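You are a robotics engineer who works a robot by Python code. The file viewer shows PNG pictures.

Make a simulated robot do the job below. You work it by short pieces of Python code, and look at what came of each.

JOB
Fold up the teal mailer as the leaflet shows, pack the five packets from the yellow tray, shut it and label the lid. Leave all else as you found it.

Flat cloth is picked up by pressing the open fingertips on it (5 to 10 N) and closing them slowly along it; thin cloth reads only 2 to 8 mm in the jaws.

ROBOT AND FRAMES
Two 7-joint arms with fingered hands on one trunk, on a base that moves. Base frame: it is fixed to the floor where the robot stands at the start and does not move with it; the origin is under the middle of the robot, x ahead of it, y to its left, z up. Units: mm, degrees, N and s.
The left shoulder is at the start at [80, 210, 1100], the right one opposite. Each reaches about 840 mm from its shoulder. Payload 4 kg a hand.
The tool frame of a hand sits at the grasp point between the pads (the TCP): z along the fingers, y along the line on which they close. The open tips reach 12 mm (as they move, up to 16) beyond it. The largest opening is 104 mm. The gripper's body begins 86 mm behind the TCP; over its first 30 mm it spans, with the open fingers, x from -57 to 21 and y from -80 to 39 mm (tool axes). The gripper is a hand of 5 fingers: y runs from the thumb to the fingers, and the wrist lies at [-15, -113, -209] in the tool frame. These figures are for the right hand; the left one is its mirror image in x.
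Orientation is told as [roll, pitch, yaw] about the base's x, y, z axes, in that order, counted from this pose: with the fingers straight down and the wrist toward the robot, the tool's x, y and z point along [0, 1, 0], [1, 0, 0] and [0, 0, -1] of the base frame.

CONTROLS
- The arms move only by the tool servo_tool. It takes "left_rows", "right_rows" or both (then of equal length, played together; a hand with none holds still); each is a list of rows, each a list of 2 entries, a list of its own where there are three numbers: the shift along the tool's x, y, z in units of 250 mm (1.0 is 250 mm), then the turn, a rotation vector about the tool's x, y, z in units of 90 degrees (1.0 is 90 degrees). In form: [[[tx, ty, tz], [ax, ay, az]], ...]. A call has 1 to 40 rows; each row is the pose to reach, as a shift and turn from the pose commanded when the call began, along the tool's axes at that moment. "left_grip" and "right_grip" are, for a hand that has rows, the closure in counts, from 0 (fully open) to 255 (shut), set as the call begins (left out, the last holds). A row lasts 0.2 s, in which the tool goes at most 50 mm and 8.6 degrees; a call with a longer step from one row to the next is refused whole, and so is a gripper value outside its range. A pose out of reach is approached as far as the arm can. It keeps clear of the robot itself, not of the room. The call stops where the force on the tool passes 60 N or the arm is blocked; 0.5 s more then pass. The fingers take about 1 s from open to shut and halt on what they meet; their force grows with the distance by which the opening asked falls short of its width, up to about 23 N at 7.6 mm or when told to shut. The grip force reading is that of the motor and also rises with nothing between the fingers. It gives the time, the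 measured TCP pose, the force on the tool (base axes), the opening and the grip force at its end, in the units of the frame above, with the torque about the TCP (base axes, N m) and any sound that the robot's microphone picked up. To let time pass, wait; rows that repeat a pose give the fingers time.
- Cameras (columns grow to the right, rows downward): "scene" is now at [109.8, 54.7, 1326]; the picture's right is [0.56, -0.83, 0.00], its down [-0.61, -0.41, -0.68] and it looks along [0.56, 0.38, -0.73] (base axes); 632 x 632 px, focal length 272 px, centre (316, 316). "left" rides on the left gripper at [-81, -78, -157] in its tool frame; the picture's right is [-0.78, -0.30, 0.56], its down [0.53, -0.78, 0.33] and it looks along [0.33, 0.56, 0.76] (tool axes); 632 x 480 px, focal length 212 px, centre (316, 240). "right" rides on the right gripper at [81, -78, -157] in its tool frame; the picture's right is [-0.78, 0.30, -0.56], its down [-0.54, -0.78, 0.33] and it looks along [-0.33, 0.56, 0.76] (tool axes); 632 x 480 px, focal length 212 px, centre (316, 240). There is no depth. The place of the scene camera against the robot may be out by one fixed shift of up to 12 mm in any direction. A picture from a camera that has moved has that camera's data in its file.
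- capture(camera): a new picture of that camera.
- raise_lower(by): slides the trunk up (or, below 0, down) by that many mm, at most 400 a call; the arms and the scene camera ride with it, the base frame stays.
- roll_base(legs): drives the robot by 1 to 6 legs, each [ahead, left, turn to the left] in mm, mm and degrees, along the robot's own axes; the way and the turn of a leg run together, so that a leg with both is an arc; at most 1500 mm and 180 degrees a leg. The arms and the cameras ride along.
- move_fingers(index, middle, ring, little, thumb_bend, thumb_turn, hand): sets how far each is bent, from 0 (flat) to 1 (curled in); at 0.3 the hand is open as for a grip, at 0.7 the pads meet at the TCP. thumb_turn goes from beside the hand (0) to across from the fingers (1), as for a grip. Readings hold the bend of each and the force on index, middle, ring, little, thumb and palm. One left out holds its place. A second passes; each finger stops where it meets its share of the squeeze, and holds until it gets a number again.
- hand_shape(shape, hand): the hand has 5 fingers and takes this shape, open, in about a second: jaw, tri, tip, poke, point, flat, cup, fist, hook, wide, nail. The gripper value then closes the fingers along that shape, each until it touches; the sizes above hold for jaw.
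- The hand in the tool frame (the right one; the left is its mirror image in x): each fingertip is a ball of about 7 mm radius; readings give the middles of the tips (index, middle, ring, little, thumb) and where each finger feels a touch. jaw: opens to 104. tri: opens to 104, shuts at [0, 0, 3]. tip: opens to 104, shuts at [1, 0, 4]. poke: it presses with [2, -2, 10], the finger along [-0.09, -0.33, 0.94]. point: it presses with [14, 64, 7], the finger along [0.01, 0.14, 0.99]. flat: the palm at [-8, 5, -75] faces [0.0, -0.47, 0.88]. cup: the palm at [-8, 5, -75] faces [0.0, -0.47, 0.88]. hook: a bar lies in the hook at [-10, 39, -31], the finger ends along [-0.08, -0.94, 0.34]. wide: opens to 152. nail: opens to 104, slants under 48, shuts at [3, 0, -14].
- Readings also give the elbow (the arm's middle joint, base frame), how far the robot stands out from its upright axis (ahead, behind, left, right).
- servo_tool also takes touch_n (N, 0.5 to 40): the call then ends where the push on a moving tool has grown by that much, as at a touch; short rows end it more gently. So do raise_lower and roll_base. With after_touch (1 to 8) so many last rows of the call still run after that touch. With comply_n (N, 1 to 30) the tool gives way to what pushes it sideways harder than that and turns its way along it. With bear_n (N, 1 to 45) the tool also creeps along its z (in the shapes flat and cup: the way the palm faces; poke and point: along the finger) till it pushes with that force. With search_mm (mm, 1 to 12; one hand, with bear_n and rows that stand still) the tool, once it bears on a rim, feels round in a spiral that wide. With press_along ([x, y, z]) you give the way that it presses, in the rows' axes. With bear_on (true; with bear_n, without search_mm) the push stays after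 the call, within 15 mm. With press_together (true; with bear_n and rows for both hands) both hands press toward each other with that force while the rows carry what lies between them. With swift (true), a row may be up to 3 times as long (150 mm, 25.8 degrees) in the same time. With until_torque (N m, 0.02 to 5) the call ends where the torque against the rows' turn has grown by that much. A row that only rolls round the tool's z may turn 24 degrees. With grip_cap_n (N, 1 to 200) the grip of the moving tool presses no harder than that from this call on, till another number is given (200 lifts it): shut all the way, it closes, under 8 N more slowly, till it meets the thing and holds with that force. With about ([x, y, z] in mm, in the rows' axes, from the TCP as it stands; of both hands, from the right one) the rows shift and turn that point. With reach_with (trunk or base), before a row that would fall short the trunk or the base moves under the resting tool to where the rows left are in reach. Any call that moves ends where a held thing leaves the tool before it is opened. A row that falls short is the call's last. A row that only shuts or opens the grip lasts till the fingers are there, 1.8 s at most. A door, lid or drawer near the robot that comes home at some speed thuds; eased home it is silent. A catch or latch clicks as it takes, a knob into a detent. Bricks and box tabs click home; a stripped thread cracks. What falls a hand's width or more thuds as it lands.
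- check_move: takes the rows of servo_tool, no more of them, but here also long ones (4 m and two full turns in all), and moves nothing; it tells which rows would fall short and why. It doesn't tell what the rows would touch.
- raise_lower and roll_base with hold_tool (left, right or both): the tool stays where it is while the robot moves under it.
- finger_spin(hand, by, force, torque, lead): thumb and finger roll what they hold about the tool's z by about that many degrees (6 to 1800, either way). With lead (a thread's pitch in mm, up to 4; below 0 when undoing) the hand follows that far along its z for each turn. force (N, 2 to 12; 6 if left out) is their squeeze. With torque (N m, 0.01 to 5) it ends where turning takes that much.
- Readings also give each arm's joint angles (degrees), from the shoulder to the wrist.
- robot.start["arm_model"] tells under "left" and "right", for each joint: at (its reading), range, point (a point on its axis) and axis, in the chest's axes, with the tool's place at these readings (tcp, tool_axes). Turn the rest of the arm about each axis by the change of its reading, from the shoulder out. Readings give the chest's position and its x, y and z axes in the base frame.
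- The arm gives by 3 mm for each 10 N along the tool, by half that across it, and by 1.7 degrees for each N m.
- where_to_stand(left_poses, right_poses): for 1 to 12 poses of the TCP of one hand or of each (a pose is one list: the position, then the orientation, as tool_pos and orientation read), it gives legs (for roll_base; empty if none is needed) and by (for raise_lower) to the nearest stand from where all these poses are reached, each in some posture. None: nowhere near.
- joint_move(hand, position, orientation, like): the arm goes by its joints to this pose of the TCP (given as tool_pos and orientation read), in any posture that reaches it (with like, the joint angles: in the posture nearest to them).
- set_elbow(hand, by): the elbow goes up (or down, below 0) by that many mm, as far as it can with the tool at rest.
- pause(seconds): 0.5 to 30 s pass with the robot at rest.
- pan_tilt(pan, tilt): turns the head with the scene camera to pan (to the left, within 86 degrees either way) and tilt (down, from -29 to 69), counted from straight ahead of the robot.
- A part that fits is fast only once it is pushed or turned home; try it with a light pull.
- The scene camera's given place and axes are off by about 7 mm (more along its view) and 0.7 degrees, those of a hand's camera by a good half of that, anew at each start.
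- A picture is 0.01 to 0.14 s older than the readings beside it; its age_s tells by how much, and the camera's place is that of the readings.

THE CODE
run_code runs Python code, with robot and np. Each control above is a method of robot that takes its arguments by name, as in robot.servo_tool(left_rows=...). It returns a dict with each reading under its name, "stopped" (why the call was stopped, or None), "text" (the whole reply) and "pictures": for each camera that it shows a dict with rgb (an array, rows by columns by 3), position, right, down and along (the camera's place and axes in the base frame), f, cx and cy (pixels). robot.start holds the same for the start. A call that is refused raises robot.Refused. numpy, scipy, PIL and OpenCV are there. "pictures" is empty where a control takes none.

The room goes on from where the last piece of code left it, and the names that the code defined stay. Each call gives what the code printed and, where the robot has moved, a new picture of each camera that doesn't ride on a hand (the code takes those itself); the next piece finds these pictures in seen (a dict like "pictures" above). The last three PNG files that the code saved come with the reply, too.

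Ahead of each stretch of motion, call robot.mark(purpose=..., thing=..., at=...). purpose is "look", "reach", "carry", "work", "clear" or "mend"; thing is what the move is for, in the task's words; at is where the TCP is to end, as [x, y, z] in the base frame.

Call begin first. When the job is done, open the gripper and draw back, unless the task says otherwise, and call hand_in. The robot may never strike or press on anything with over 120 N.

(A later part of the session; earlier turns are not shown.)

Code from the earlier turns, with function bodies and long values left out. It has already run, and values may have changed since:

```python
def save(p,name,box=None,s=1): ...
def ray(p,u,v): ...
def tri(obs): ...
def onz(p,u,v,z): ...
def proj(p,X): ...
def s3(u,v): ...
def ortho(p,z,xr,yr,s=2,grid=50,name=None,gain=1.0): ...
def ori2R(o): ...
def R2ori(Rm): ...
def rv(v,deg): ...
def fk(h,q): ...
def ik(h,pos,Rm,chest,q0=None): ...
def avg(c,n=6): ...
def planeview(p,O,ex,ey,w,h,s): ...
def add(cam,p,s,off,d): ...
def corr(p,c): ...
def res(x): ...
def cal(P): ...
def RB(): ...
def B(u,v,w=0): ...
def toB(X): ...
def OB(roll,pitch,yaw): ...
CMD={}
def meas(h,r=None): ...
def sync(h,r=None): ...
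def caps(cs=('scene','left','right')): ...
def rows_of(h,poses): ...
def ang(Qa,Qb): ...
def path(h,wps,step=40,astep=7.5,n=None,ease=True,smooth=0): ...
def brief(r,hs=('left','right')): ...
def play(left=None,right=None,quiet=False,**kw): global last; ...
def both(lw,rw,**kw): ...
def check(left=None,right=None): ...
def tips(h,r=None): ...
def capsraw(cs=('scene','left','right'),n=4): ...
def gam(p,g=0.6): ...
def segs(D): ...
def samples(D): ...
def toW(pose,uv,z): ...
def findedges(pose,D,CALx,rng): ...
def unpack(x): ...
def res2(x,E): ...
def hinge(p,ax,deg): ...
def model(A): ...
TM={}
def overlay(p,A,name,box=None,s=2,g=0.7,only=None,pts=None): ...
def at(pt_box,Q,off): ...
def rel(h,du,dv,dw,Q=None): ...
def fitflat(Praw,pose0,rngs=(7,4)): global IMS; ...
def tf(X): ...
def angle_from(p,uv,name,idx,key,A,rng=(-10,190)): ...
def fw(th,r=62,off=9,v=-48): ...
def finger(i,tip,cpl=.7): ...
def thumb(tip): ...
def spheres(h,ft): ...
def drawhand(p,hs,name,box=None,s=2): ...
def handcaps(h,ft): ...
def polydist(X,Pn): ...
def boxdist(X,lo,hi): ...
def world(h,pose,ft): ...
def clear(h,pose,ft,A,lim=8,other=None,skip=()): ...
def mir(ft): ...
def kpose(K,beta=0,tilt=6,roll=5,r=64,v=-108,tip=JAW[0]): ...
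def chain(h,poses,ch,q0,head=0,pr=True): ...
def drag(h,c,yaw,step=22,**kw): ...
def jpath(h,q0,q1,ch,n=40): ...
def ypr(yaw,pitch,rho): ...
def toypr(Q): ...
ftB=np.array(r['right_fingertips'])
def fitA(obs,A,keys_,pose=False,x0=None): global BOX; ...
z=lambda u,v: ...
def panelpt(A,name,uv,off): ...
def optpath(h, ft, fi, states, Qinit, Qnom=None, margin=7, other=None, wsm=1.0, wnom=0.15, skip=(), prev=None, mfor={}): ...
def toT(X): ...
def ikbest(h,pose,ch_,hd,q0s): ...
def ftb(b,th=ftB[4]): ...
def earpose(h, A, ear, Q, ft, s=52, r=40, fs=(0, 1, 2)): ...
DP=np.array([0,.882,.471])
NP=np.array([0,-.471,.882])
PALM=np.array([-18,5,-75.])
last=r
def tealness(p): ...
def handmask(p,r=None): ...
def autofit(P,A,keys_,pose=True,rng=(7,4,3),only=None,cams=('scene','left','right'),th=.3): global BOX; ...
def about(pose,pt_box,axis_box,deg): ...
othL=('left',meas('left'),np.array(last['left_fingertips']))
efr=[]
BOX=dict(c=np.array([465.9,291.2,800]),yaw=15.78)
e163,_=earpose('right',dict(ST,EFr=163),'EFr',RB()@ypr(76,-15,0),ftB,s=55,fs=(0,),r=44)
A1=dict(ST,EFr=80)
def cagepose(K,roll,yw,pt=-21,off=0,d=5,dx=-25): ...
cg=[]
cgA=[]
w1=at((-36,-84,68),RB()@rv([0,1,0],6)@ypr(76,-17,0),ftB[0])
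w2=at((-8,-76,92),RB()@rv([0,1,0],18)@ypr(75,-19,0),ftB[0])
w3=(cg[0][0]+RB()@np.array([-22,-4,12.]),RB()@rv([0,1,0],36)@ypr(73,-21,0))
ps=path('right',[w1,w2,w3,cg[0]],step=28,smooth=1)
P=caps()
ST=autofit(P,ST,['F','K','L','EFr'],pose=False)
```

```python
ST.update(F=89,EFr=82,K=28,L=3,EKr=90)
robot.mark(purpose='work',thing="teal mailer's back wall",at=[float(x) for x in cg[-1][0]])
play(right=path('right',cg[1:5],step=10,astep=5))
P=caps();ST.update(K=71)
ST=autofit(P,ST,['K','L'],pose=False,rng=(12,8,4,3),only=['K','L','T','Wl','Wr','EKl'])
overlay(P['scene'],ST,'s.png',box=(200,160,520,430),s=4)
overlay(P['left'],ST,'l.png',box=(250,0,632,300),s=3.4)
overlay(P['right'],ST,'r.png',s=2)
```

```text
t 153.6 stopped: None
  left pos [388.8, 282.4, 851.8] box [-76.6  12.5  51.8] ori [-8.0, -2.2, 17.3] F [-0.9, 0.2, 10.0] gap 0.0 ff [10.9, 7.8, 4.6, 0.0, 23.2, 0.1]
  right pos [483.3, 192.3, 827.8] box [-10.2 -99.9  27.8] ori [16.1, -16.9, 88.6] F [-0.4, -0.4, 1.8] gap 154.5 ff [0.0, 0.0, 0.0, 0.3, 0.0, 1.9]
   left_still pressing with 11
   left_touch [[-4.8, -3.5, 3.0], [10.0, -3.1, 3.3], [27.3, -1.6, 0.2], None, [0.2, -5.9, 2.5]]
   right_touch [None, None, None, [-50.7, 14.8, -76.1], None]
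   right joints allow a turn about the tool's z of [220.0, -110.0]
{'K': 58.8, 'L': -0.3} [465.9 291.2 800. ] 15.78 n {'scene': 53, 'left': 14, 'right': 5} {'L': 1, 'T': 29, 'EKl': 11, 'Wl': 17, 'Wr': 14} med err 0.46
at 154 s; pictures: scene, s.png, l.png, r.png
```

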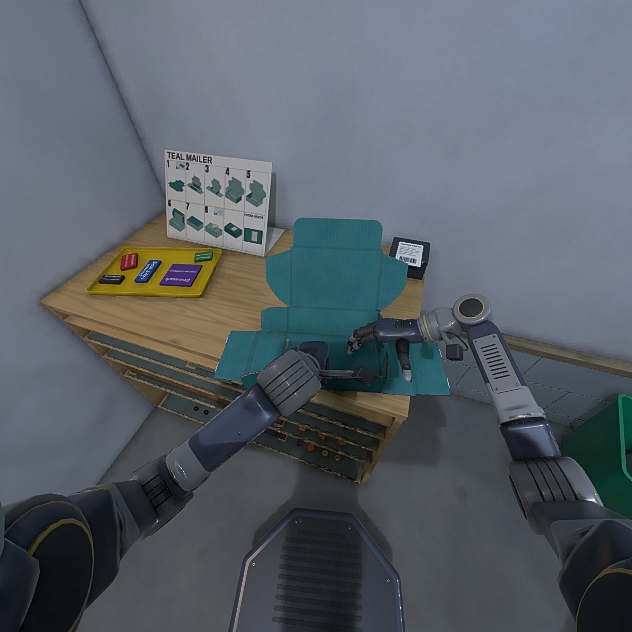

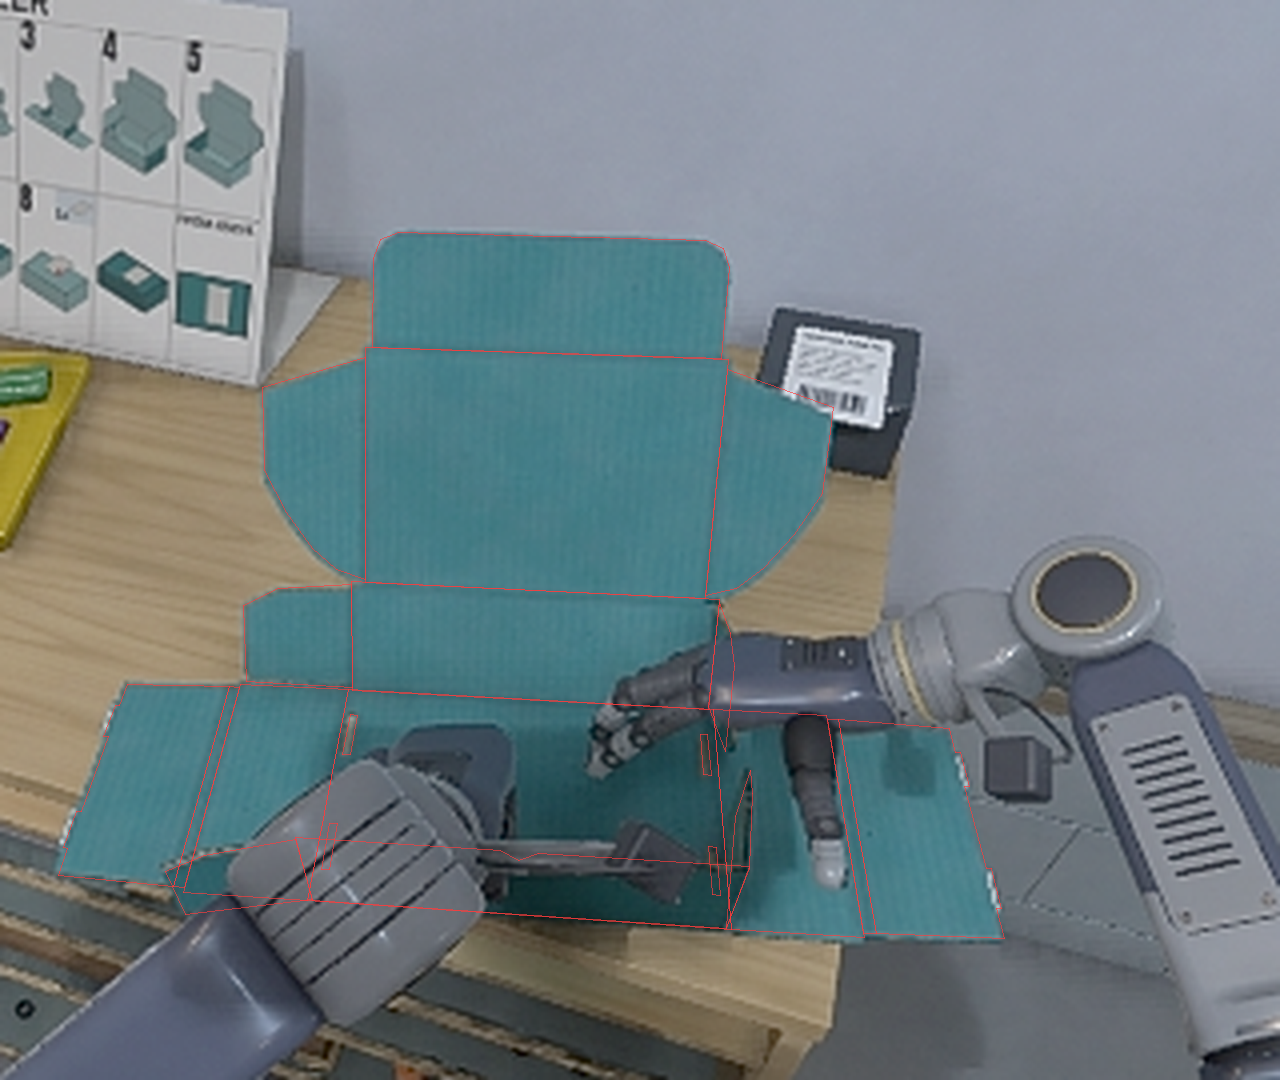

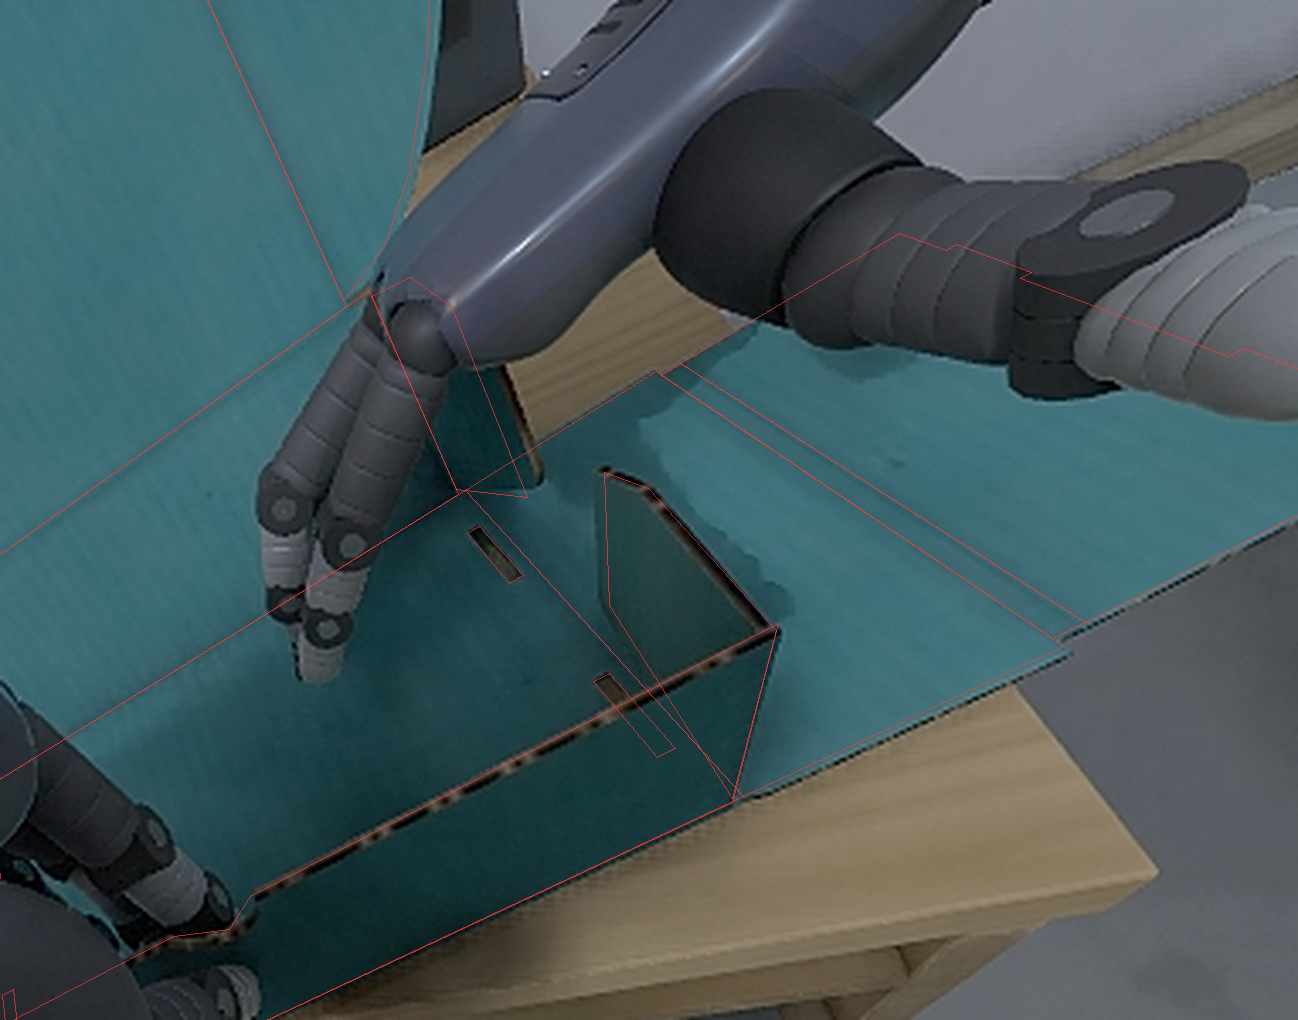

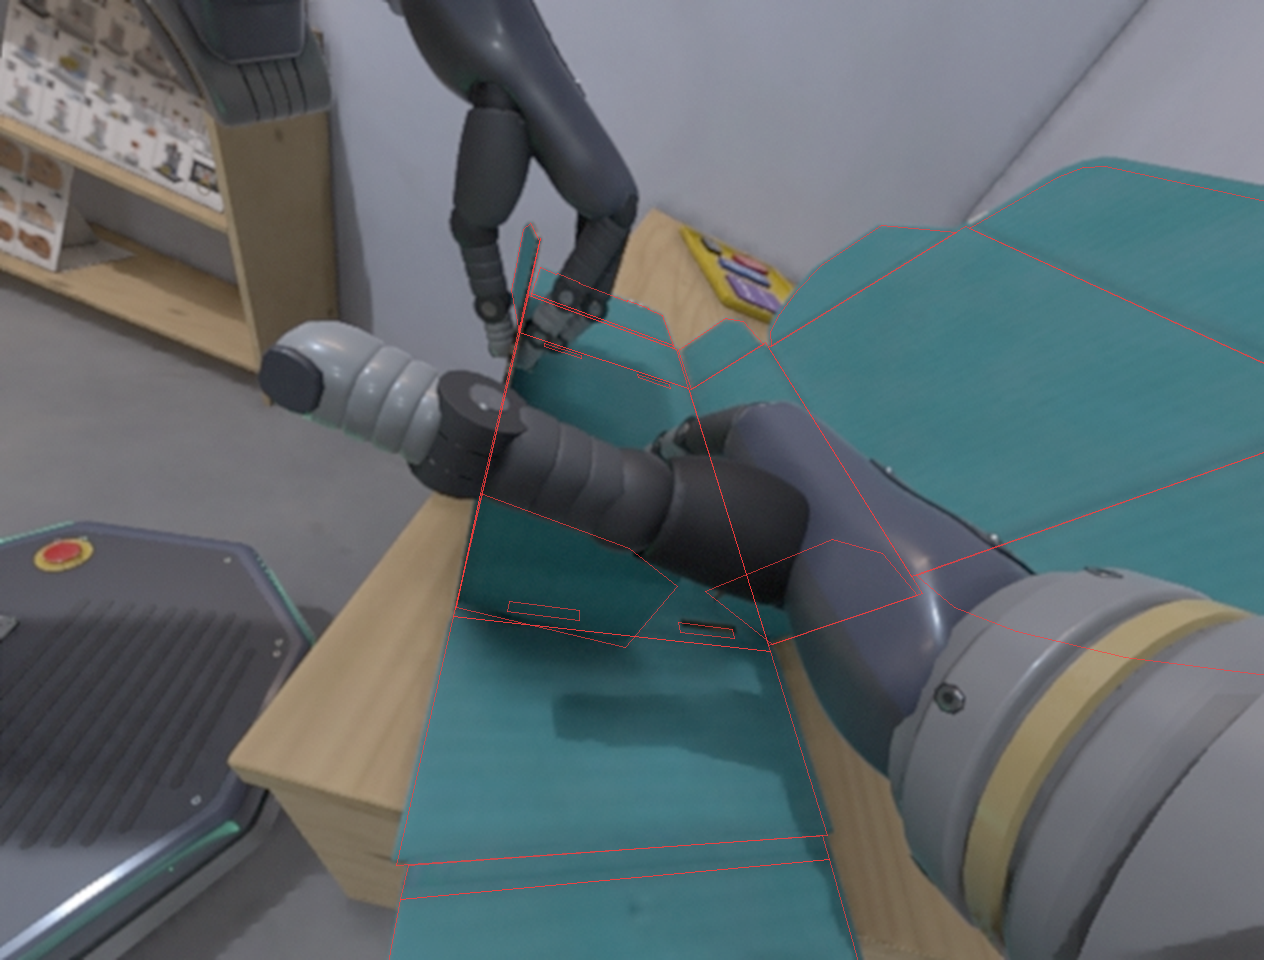

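```python
pm=meas('right');print(toB(pm[0]),toypr(RB().T@pm[1]),toB(CMD['right'][0]),toypr(RB().T@CMD['right'][1]),last['right_joint angles'],last['chest position'])
tp=toB(pm[0]+pm[1]@np.array([-50.7,14.8,-76.1]));print('touch',tp)
for E in(85,90):
    M=model(dict(ST,EKr=E));print(E,M['EKr'],(np.linalg.inv(TM['EKr'])@np.r_[tp,1])[:3]-[79,-121,1])
    X=(BOX['c']+M['EKr']@RB().T-pm[0])@pm[1];print(np.c_[X[:,0],(X-PALM)@DP,(X-PALM)@NP])
r=robot.capture(camera='left');print(r['right_tool_pos'] if 'right_tool_pos' in r else r.keys())
```

```text
[-10.2 -99.9  27.8] [ 88.2 -19.   18.6] [ -7.7 -99.1  24.3] [ 88.3 -19.1  18.9] [35.1, 40.4, -46.8, 69.3, 83.3, -86.6, -58.9] [-14.7, 153.6, 1159.8]
touch [  55.7 -123.4   88.6]
85 [[  80.  -121.     2.7]
 [  17.  -127.4   40.9]
 [  45.5 -127.4   88. ]
 [  72.7 -125.4   86.7]
 [ 117.9 -121.    65.1]] [ 62.8 -65.3   3.3]
[[ -96.    29.6   68.4]
 [ -27.8    6.3   51.5]
 [ -42.2    2.7   -1.5]
 [ -67.7    9.3   -8.5]
 [-115.    24.8   -1.9]]
90 [[  80.  -121.     2.7]
 [  16.8 -121.    41.1]
 [  45.3 -121.    88.1]
 [  72.6 -121.    86.8]
 [ 117.9 -121.    65.1]] [ 62.8 -65.4  -2.4]
[[ -96.    29.6   68.4]
 [ -26.2   12.5   50.6]
 [ -40.6    8.8   -2.4]
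 [ -66.6   13.5   -9.1]
 [-115.    24.8   -1.9]]
dict_keys(['stopped', 'text', 'taken', 'pictures'])
at 154 s; pictures: none, as the robot has not moved
```

```python
TP=np.array([-50.7,14.8,-76.1]);Qc=CMD['right'][1]
def arcp(dK,Q=Qc):
    c=np.array([79,0,1.])+rv([0,1,0],-dK)@(tp-[79,0,1.]);return at(c,Q,TP)
ST['EKr']=86
for dK in(10,20,27,31,33):
    p_=arcp(dK);print(dK,toB(p_[0]),toB(p_[0]+ftB@p_[1].T)[:,2],clear('right',p_,ftB,dict(ST,K=58.8+dK),lim=8,other=othL))
play(right=path('right',[arcp(10),arcp(20),arcp(27)],step=10))
P=caps();ST.update(K=84)
ST=autofit(P,ST,['K','L'],pose=False,rng=(12,8,4,3),only=['K','L','T','Wl','Wr','EKl'])
pm=meas('right');print('contact',toB(pm[0]+pm[1]@TP))
overlay(P['scene'],ST,'s.png',box=(200,160,520,430),s=4)
overlay(P['left'],ST,'l.png',box=(250,0,632,300),s=3.4)
overlay(P['right'],ST,'r.png',s=2)
```

```text
10 [-25.2 -99.7  22.7] [ 38.4  33.6  31.7  43.1 120.5] [(-2, 'palm', 'EKr'), (4, 'f3.0', 'EKr')]
20 [-38.9 -99.7  14.8] [ 30.5  25.7  23.8  35.3 112.6] [(-2, 'palm', 'EKr'), (4, 'f3.0', 'EKr')]
27 [-47.6 -99.7   8. ] [ 23.6  18.8  16.9  28.4 105.7] [(-2, 'palm', 'EKr'), (4, 'f3.0', 'EKr'), (8, 'f2.2', 'base')]
31 [-52.2 -99.7   3.6] [ 19.2  14.4  12.5  24.  101.4] [(-2, 'palm', 'EKr'), (3, 'f2.2', 'base'), (4, 'f3.0', 'EKr'), (5, 'f1.2', 'base'), (5, 'f2.2', 'table'), (5, 'palm', 'EFr'), (7, 'f1.2', 'table')]
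33 [-54.3 -99.7   1.3] [16.9 12.1 10.2 21.7 99. ] [(-2, 'palm', 'EKr'), (1, 'f2.2', 'base'), (2, 'palm', 'EFr'), (3, 'f1.2', 'base'), (3, 'f2.2', 'table'), (3, 'f3.0', 'EKr'), (5, 'f1.2', 'table'), (8, 'f0.2', 'base')]
t 154.5 stopped: stopped in row 3 (right hand): the held thing left the tool; the commanded pose is now the measured one
  left pos [388.8, 282.9, 852.3] box [-76.5  13.   52.3] ori [-8.0, -2.1, 17.2] F [-0.9, 0.6, 9.4] gap 0.0 ff [11.2, 9.2, 4.1, 0.0, 23.9, 0.0]
  right pos [480.3, 190.9, 826.5] box [ -13.4 -100.4   26.5] ori [16.0, -16.8, 88.6] F [0.4, 0.6, 0.9] gap 154.5 ff [0.1, 0.0, 0.0, 0.2, 0.0, 1.2]
   left_still pressing with 11
   left_touch [[-4.5, -3.2, 3.0], [7.9, -2.8, 2.5], [27.2, -3.1, 0.2], None, [-0.4, -5.8, 2.3]]
   right joints allow a turn about the tool's z of [220.0, -110.0]
   stopped in row 3 (right hand) the held thing left the tool; the commanded pose is now the measured one
{'K': 60.7, 'L': -1.2} [465.9 291.2 800. ] 15.78 n {'scene': 54, 'left': 14, 'right': 8} {'L': 2, 'T': 29, 'EKl': 14, 'Wl': 17, 'Wr': 14} med err 0.52
contact [  52.3 -123.8   87.4]
at 155 s; pictures: scene, s.png, l.png, r.png
```

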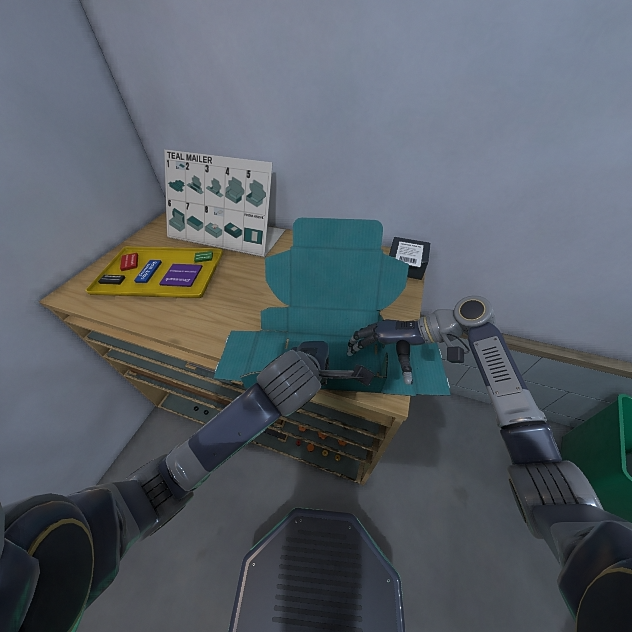

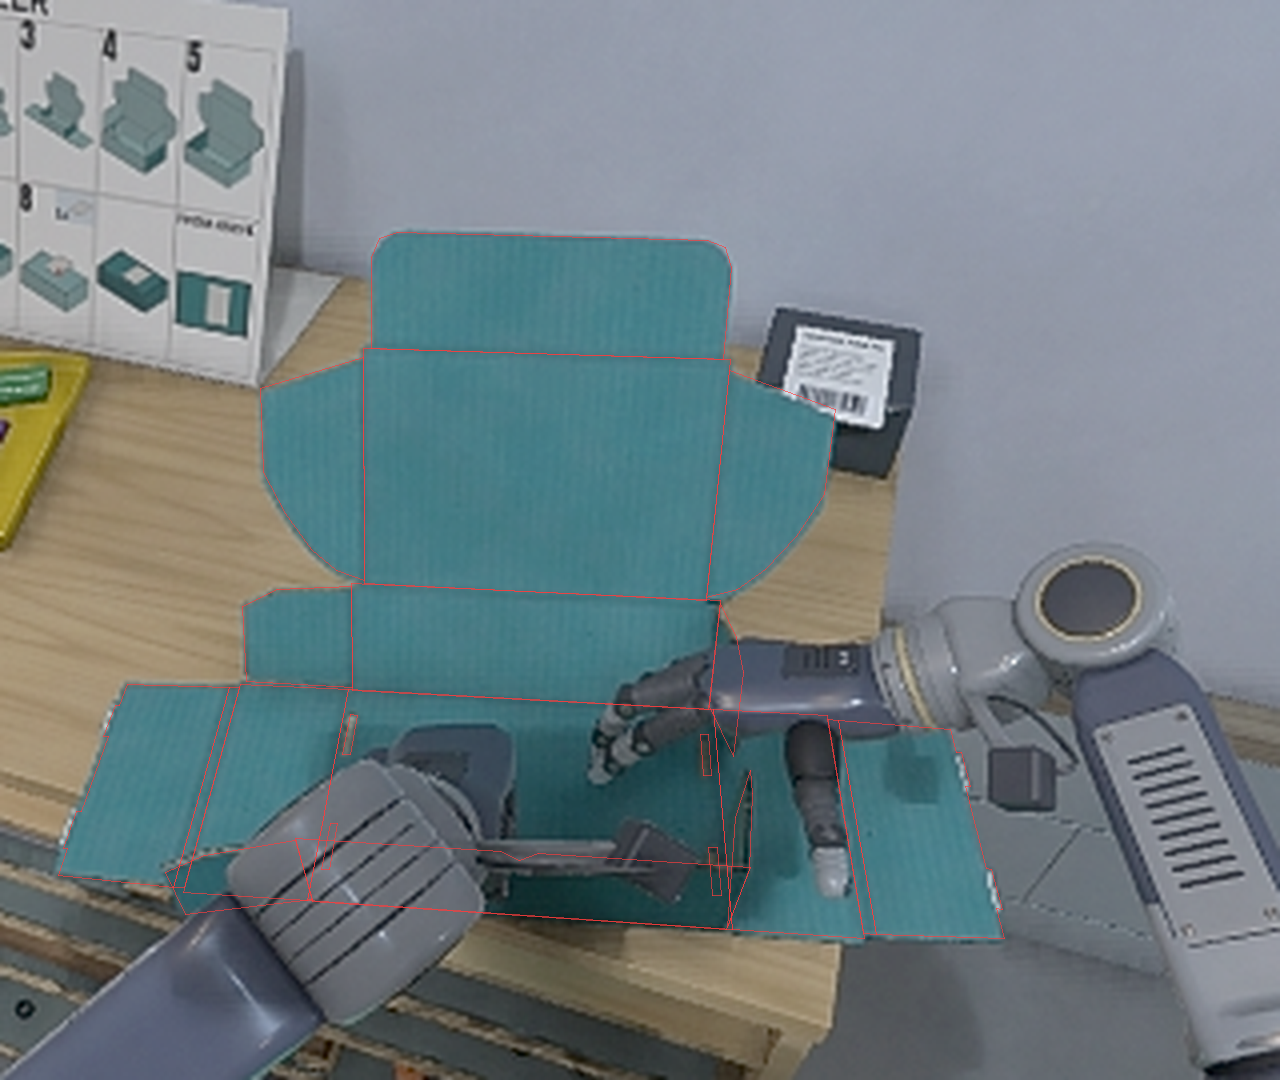

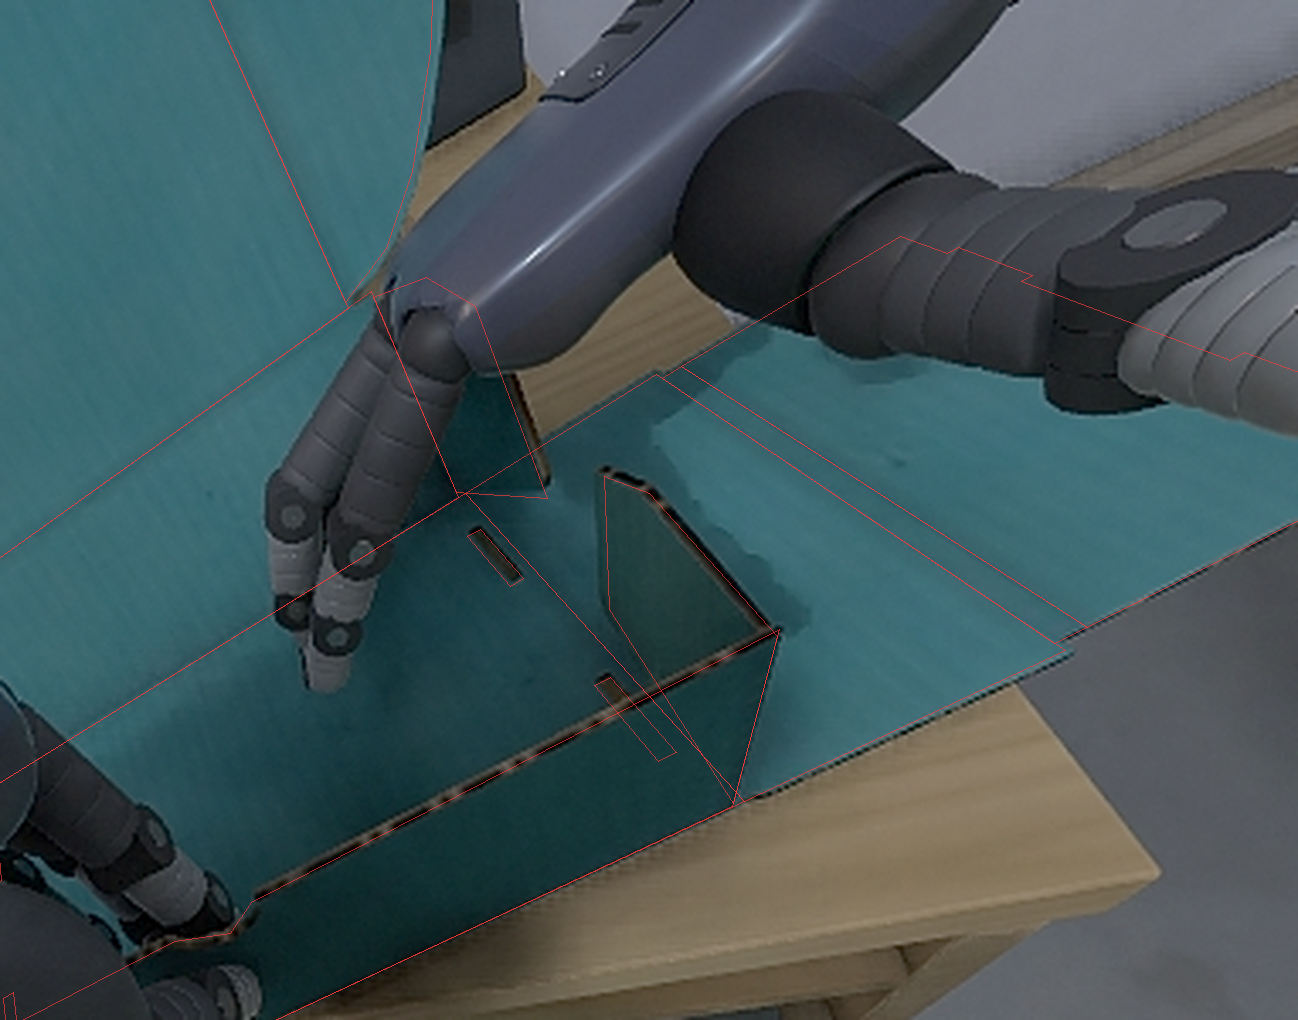

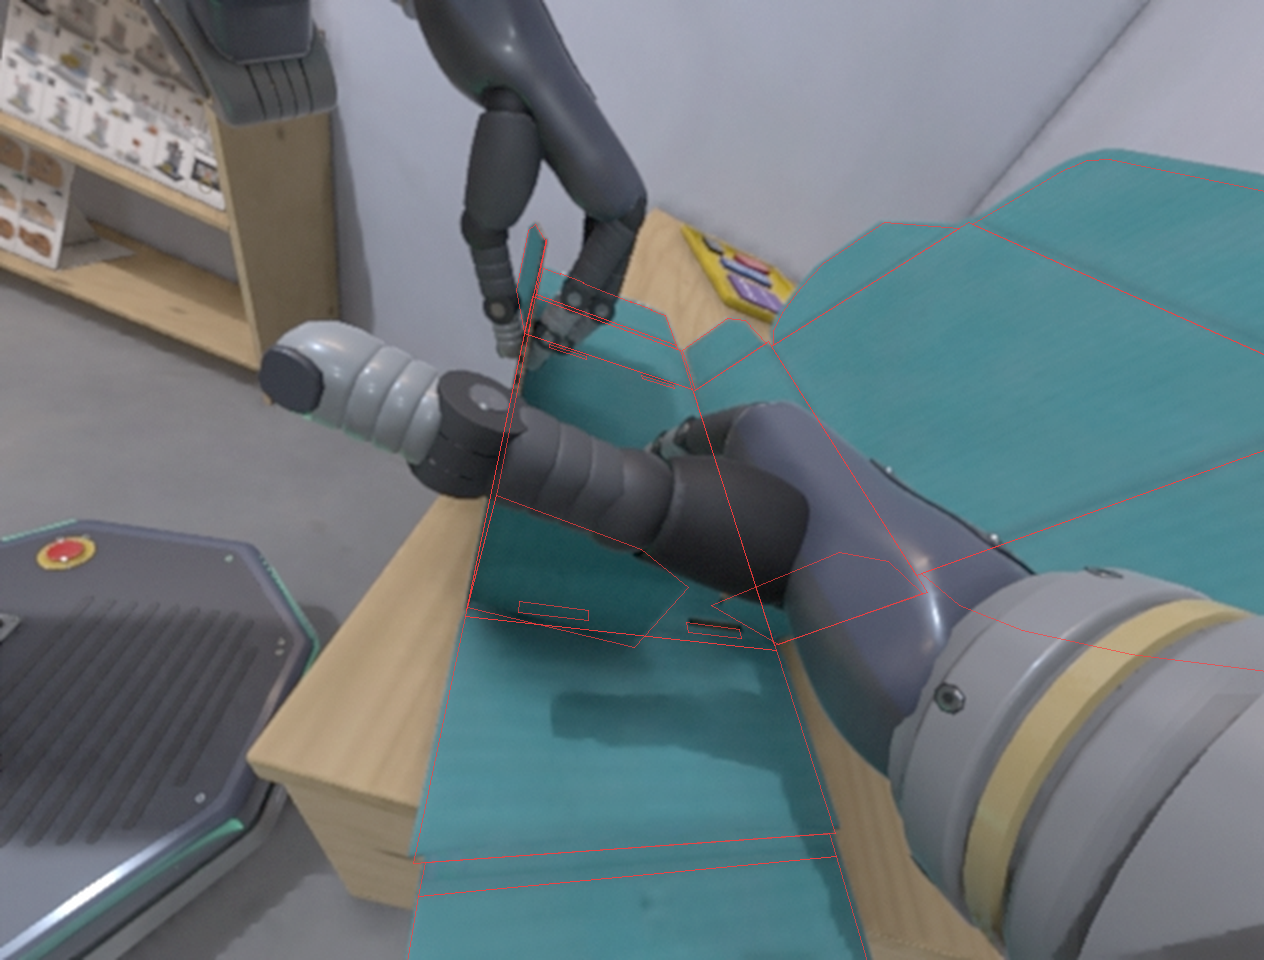

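```python
Qc=CMD['right'][1]
play(right=path('right',[arcp(10,Qc),arcp(20,Qc),arcp(27,Qc)],step=10))
P=caps();ST.update(K=84)
ST=autofit(P,ST,['K','L'],pose=False,rng=(12,8,4,3),only=['K','L','T','Wl','Wr','EKl'])
pm=meas('right');print('contact',toB(pm[0]+pm[1]@TP))
overlay(P['scene'],ST,'s.png',box=(200,160,520,430),s=4)
overlay(P['left'],ST,'l.png',box=(250,0,632,300),s=3.4)
overlay(P['right'],ST,'r.png',s=2)
```

```text
t 155.8 stopped: None
  left pos [388.6, 283.3, 852.3] box [-76.5  13.4  52.3] ori [-8.0, -2.1, 17.3] F [-1.3, 1.3, 10.2] gap 0.0 ff [12.1, 7.5, 3.9, 0.0, 23.4, 0.1]
  right pos [446.0, 182.7, 808.1] box [-48.7 -99.    8.1] ori [15.9, -16.8, 88.5] F [-0.2, 0.1, 1.4] gap 154.5 ff [0.0, 0.0, 0.1, 0.2, 0.1, 0.9]
   left_still pressing with 11
   left_touch [[-6.7, -4.3, 3.3], [9.0, -3.1, 3.1], [26.7, -2.6, 0.1], None, [-1.1, -5.9, 1.8]]
   right joints allow a turn about the tool's z of [130.0, -120.0]
{'K': 86.6, 'L': -3.1} [465.9 291.2 800. ] 15.78 n {'scene': 51, 'left': 20, 'right': 42} {'K': 2, 'T': 27, 'EKl': 13, 'Wl': 44, 'Wr': 26, 'L': 1} med err 0.73
contact [  16.9 -122.5   69.1]
at 156 s; pictures: scene, s.png, l.png, r.png
```

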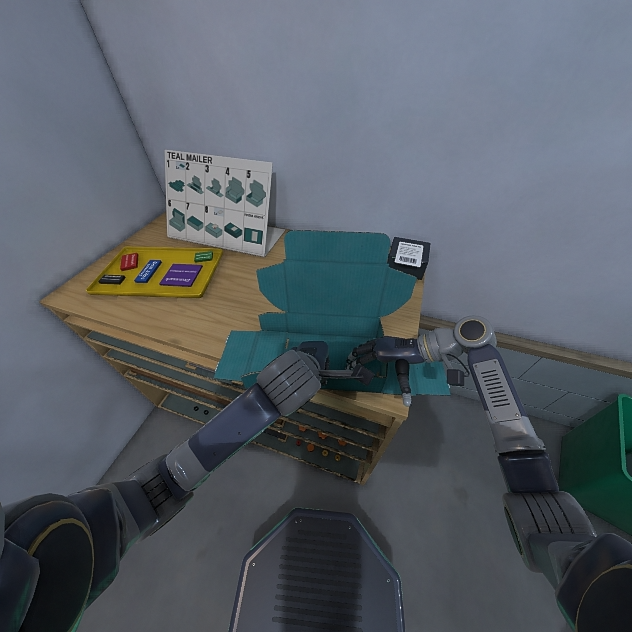

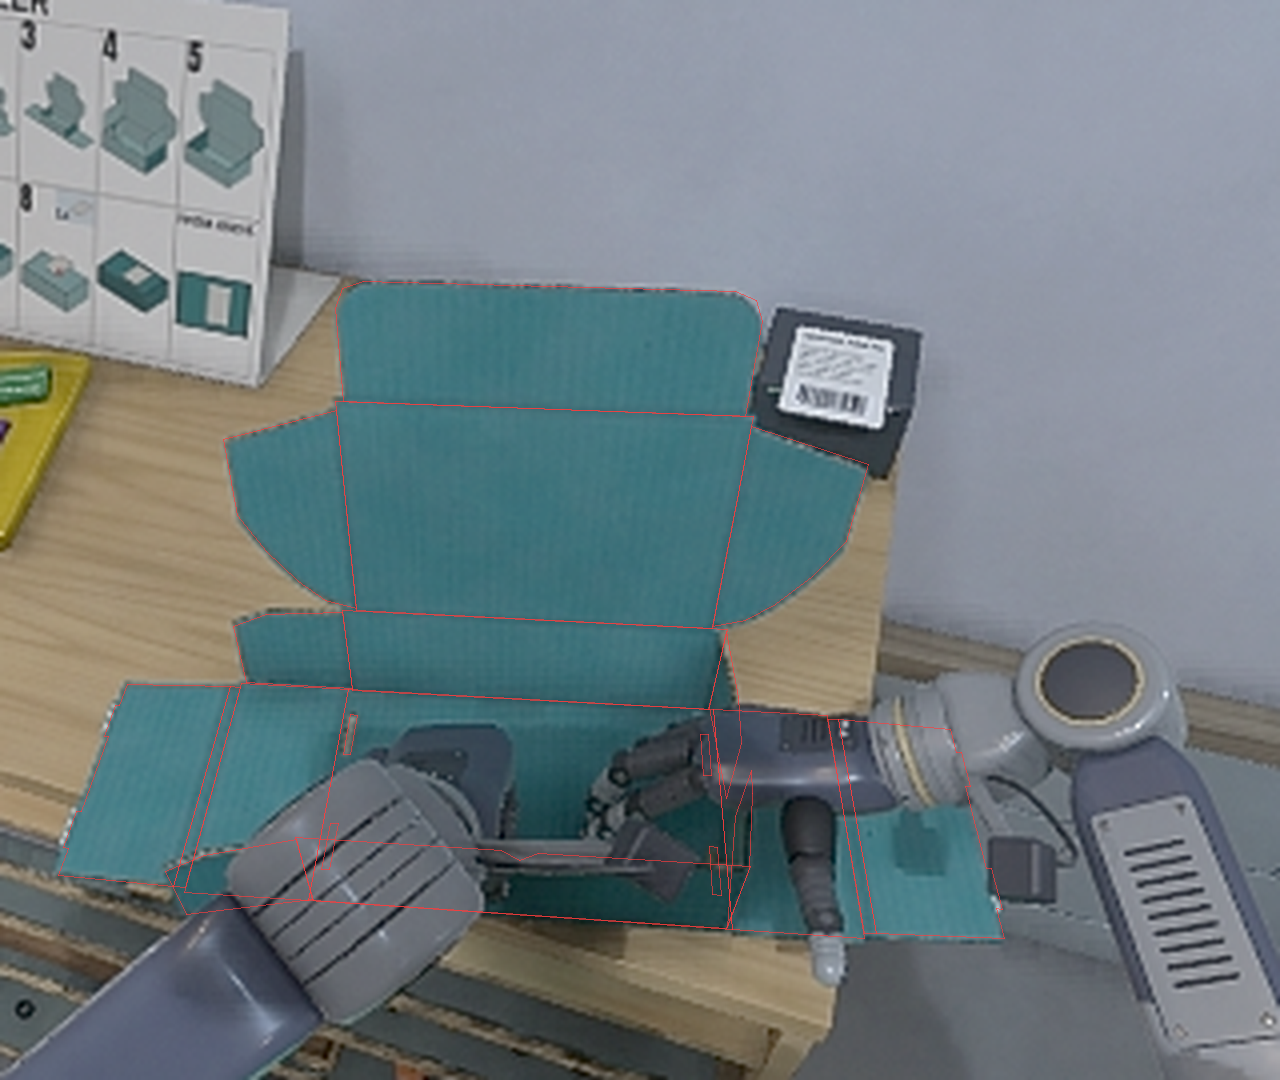

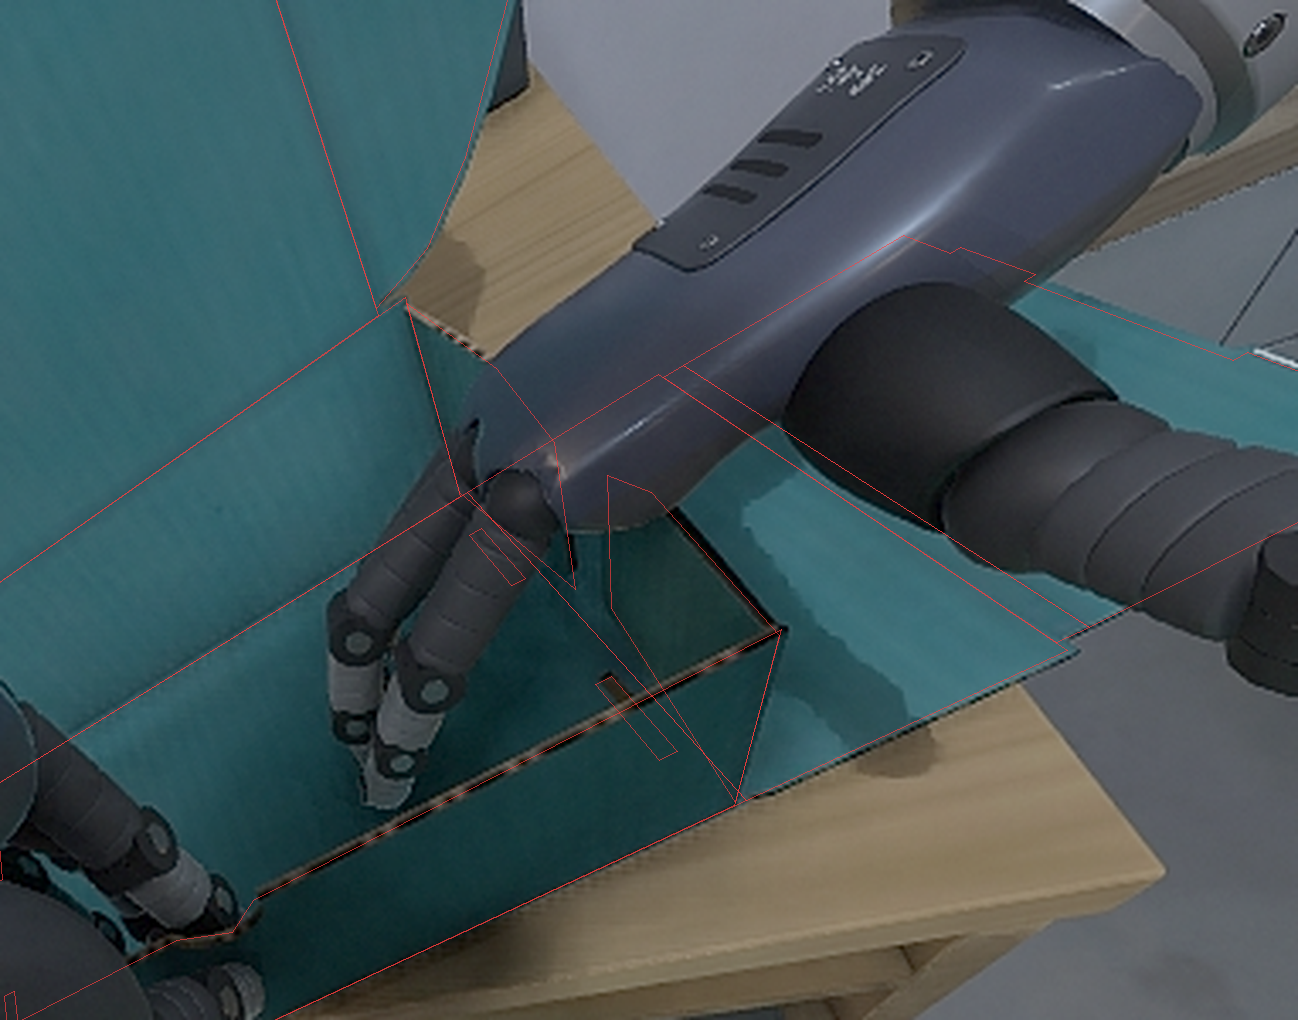

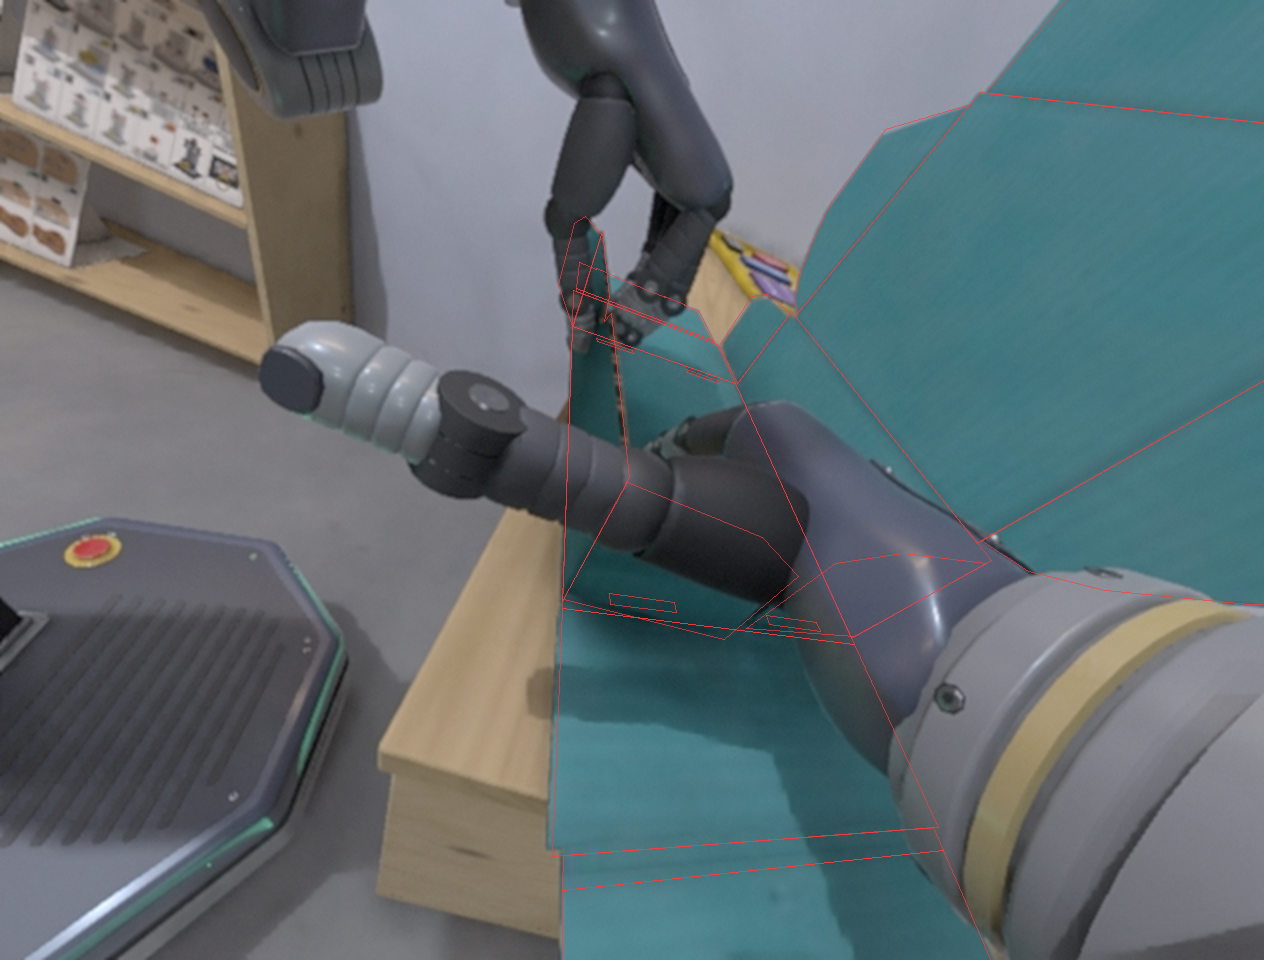

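```python
e=arcp(31,Qc)
play(right=[arcp(29,Qc),e]+[(e[0]+RB()@np.array([-.25*k,0,-k]),e[1]) for k in(2,4,6,8)],touch_n=6)
pm=meas('right');print('contact',toB(pm[0]+pm[1]@TP),last['right_torque']);print(toB(tips('right')))
P=caps();ST.update(K=90)
ST=autofit(P,ST,['K','L'],pose=False,rng=(6,4,3),only=['K','L','T','Wl','Wr','EKl'])
overlay(P['left'],ST,'l.png',box=(250,0,632,300),s=3.4)
overlay(P['right'],ST,'r.png',box=(230,150,530,380),s=4)
```

```text
t 157.7 stopped: stopped in row 6 (right hand): the force on the tool changed by as much as was asked; the commanded pose now lies on the row's line, as far along as the tool got
  left pos [386.4, 284.2, 850.4] box [-78.4  14.9  50.4] ori [-8.0, -2.1, 17.3] F [-0.2, 1.4, 9.4] gap 0.0 ff [12.4, 7.4, 4.2, 0.0, 23.9, 0.1]
  right pos [439.4, 181.6, 800.2] box [-55.3 -98.3   0.2] ori [15.1, -16.9, 88.6] F [-0.9, -1.1, 2.8] gap 154.5 ff [0.0, 0.0, 0.0, 0.5, 0.1, 2.0]
   left_still pressing with 11
   left_touch [[-7.3, -4.5, 2.5], [7.8, -2.6, 2.5], [27.5, -2.8, -0.5], None, [-0.9, -6.9, 1.4]]
   right_touch [None, None, None, [-52.6, 14.8, -78.0], None]
   right joints allow a turn about the tool's z of [210.0, -120.0]
   stopped in row 6 (right hand) the force on the tool changed by as much as was asked; the commanded pose now lies on the row's line, as far along as the tool got
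contact [   9.4 -121.8   62.2] [0.02, -0.24, -0.03]
[[ -45.3  -42.5   16.2]
 [ -28.4  -45.    10.6]
 [ -13.1  -48.9   10.6]
 [   6.3  -62.7   23.7]
 [-153.7 -144.7   96.3]]
{'K': 92.5, 'L': -3.0} [465.9 291.2 800. ] 15.78 n {'scene': 50, 'left': 19, 'right': 40} {'K': 2, 'T': 21, 'EKl': 13, 'Wl': 44, 'Wr': 28, 'L': 1} med err 0.95
at 158 s; pictures: scene, l.png, r.png
```

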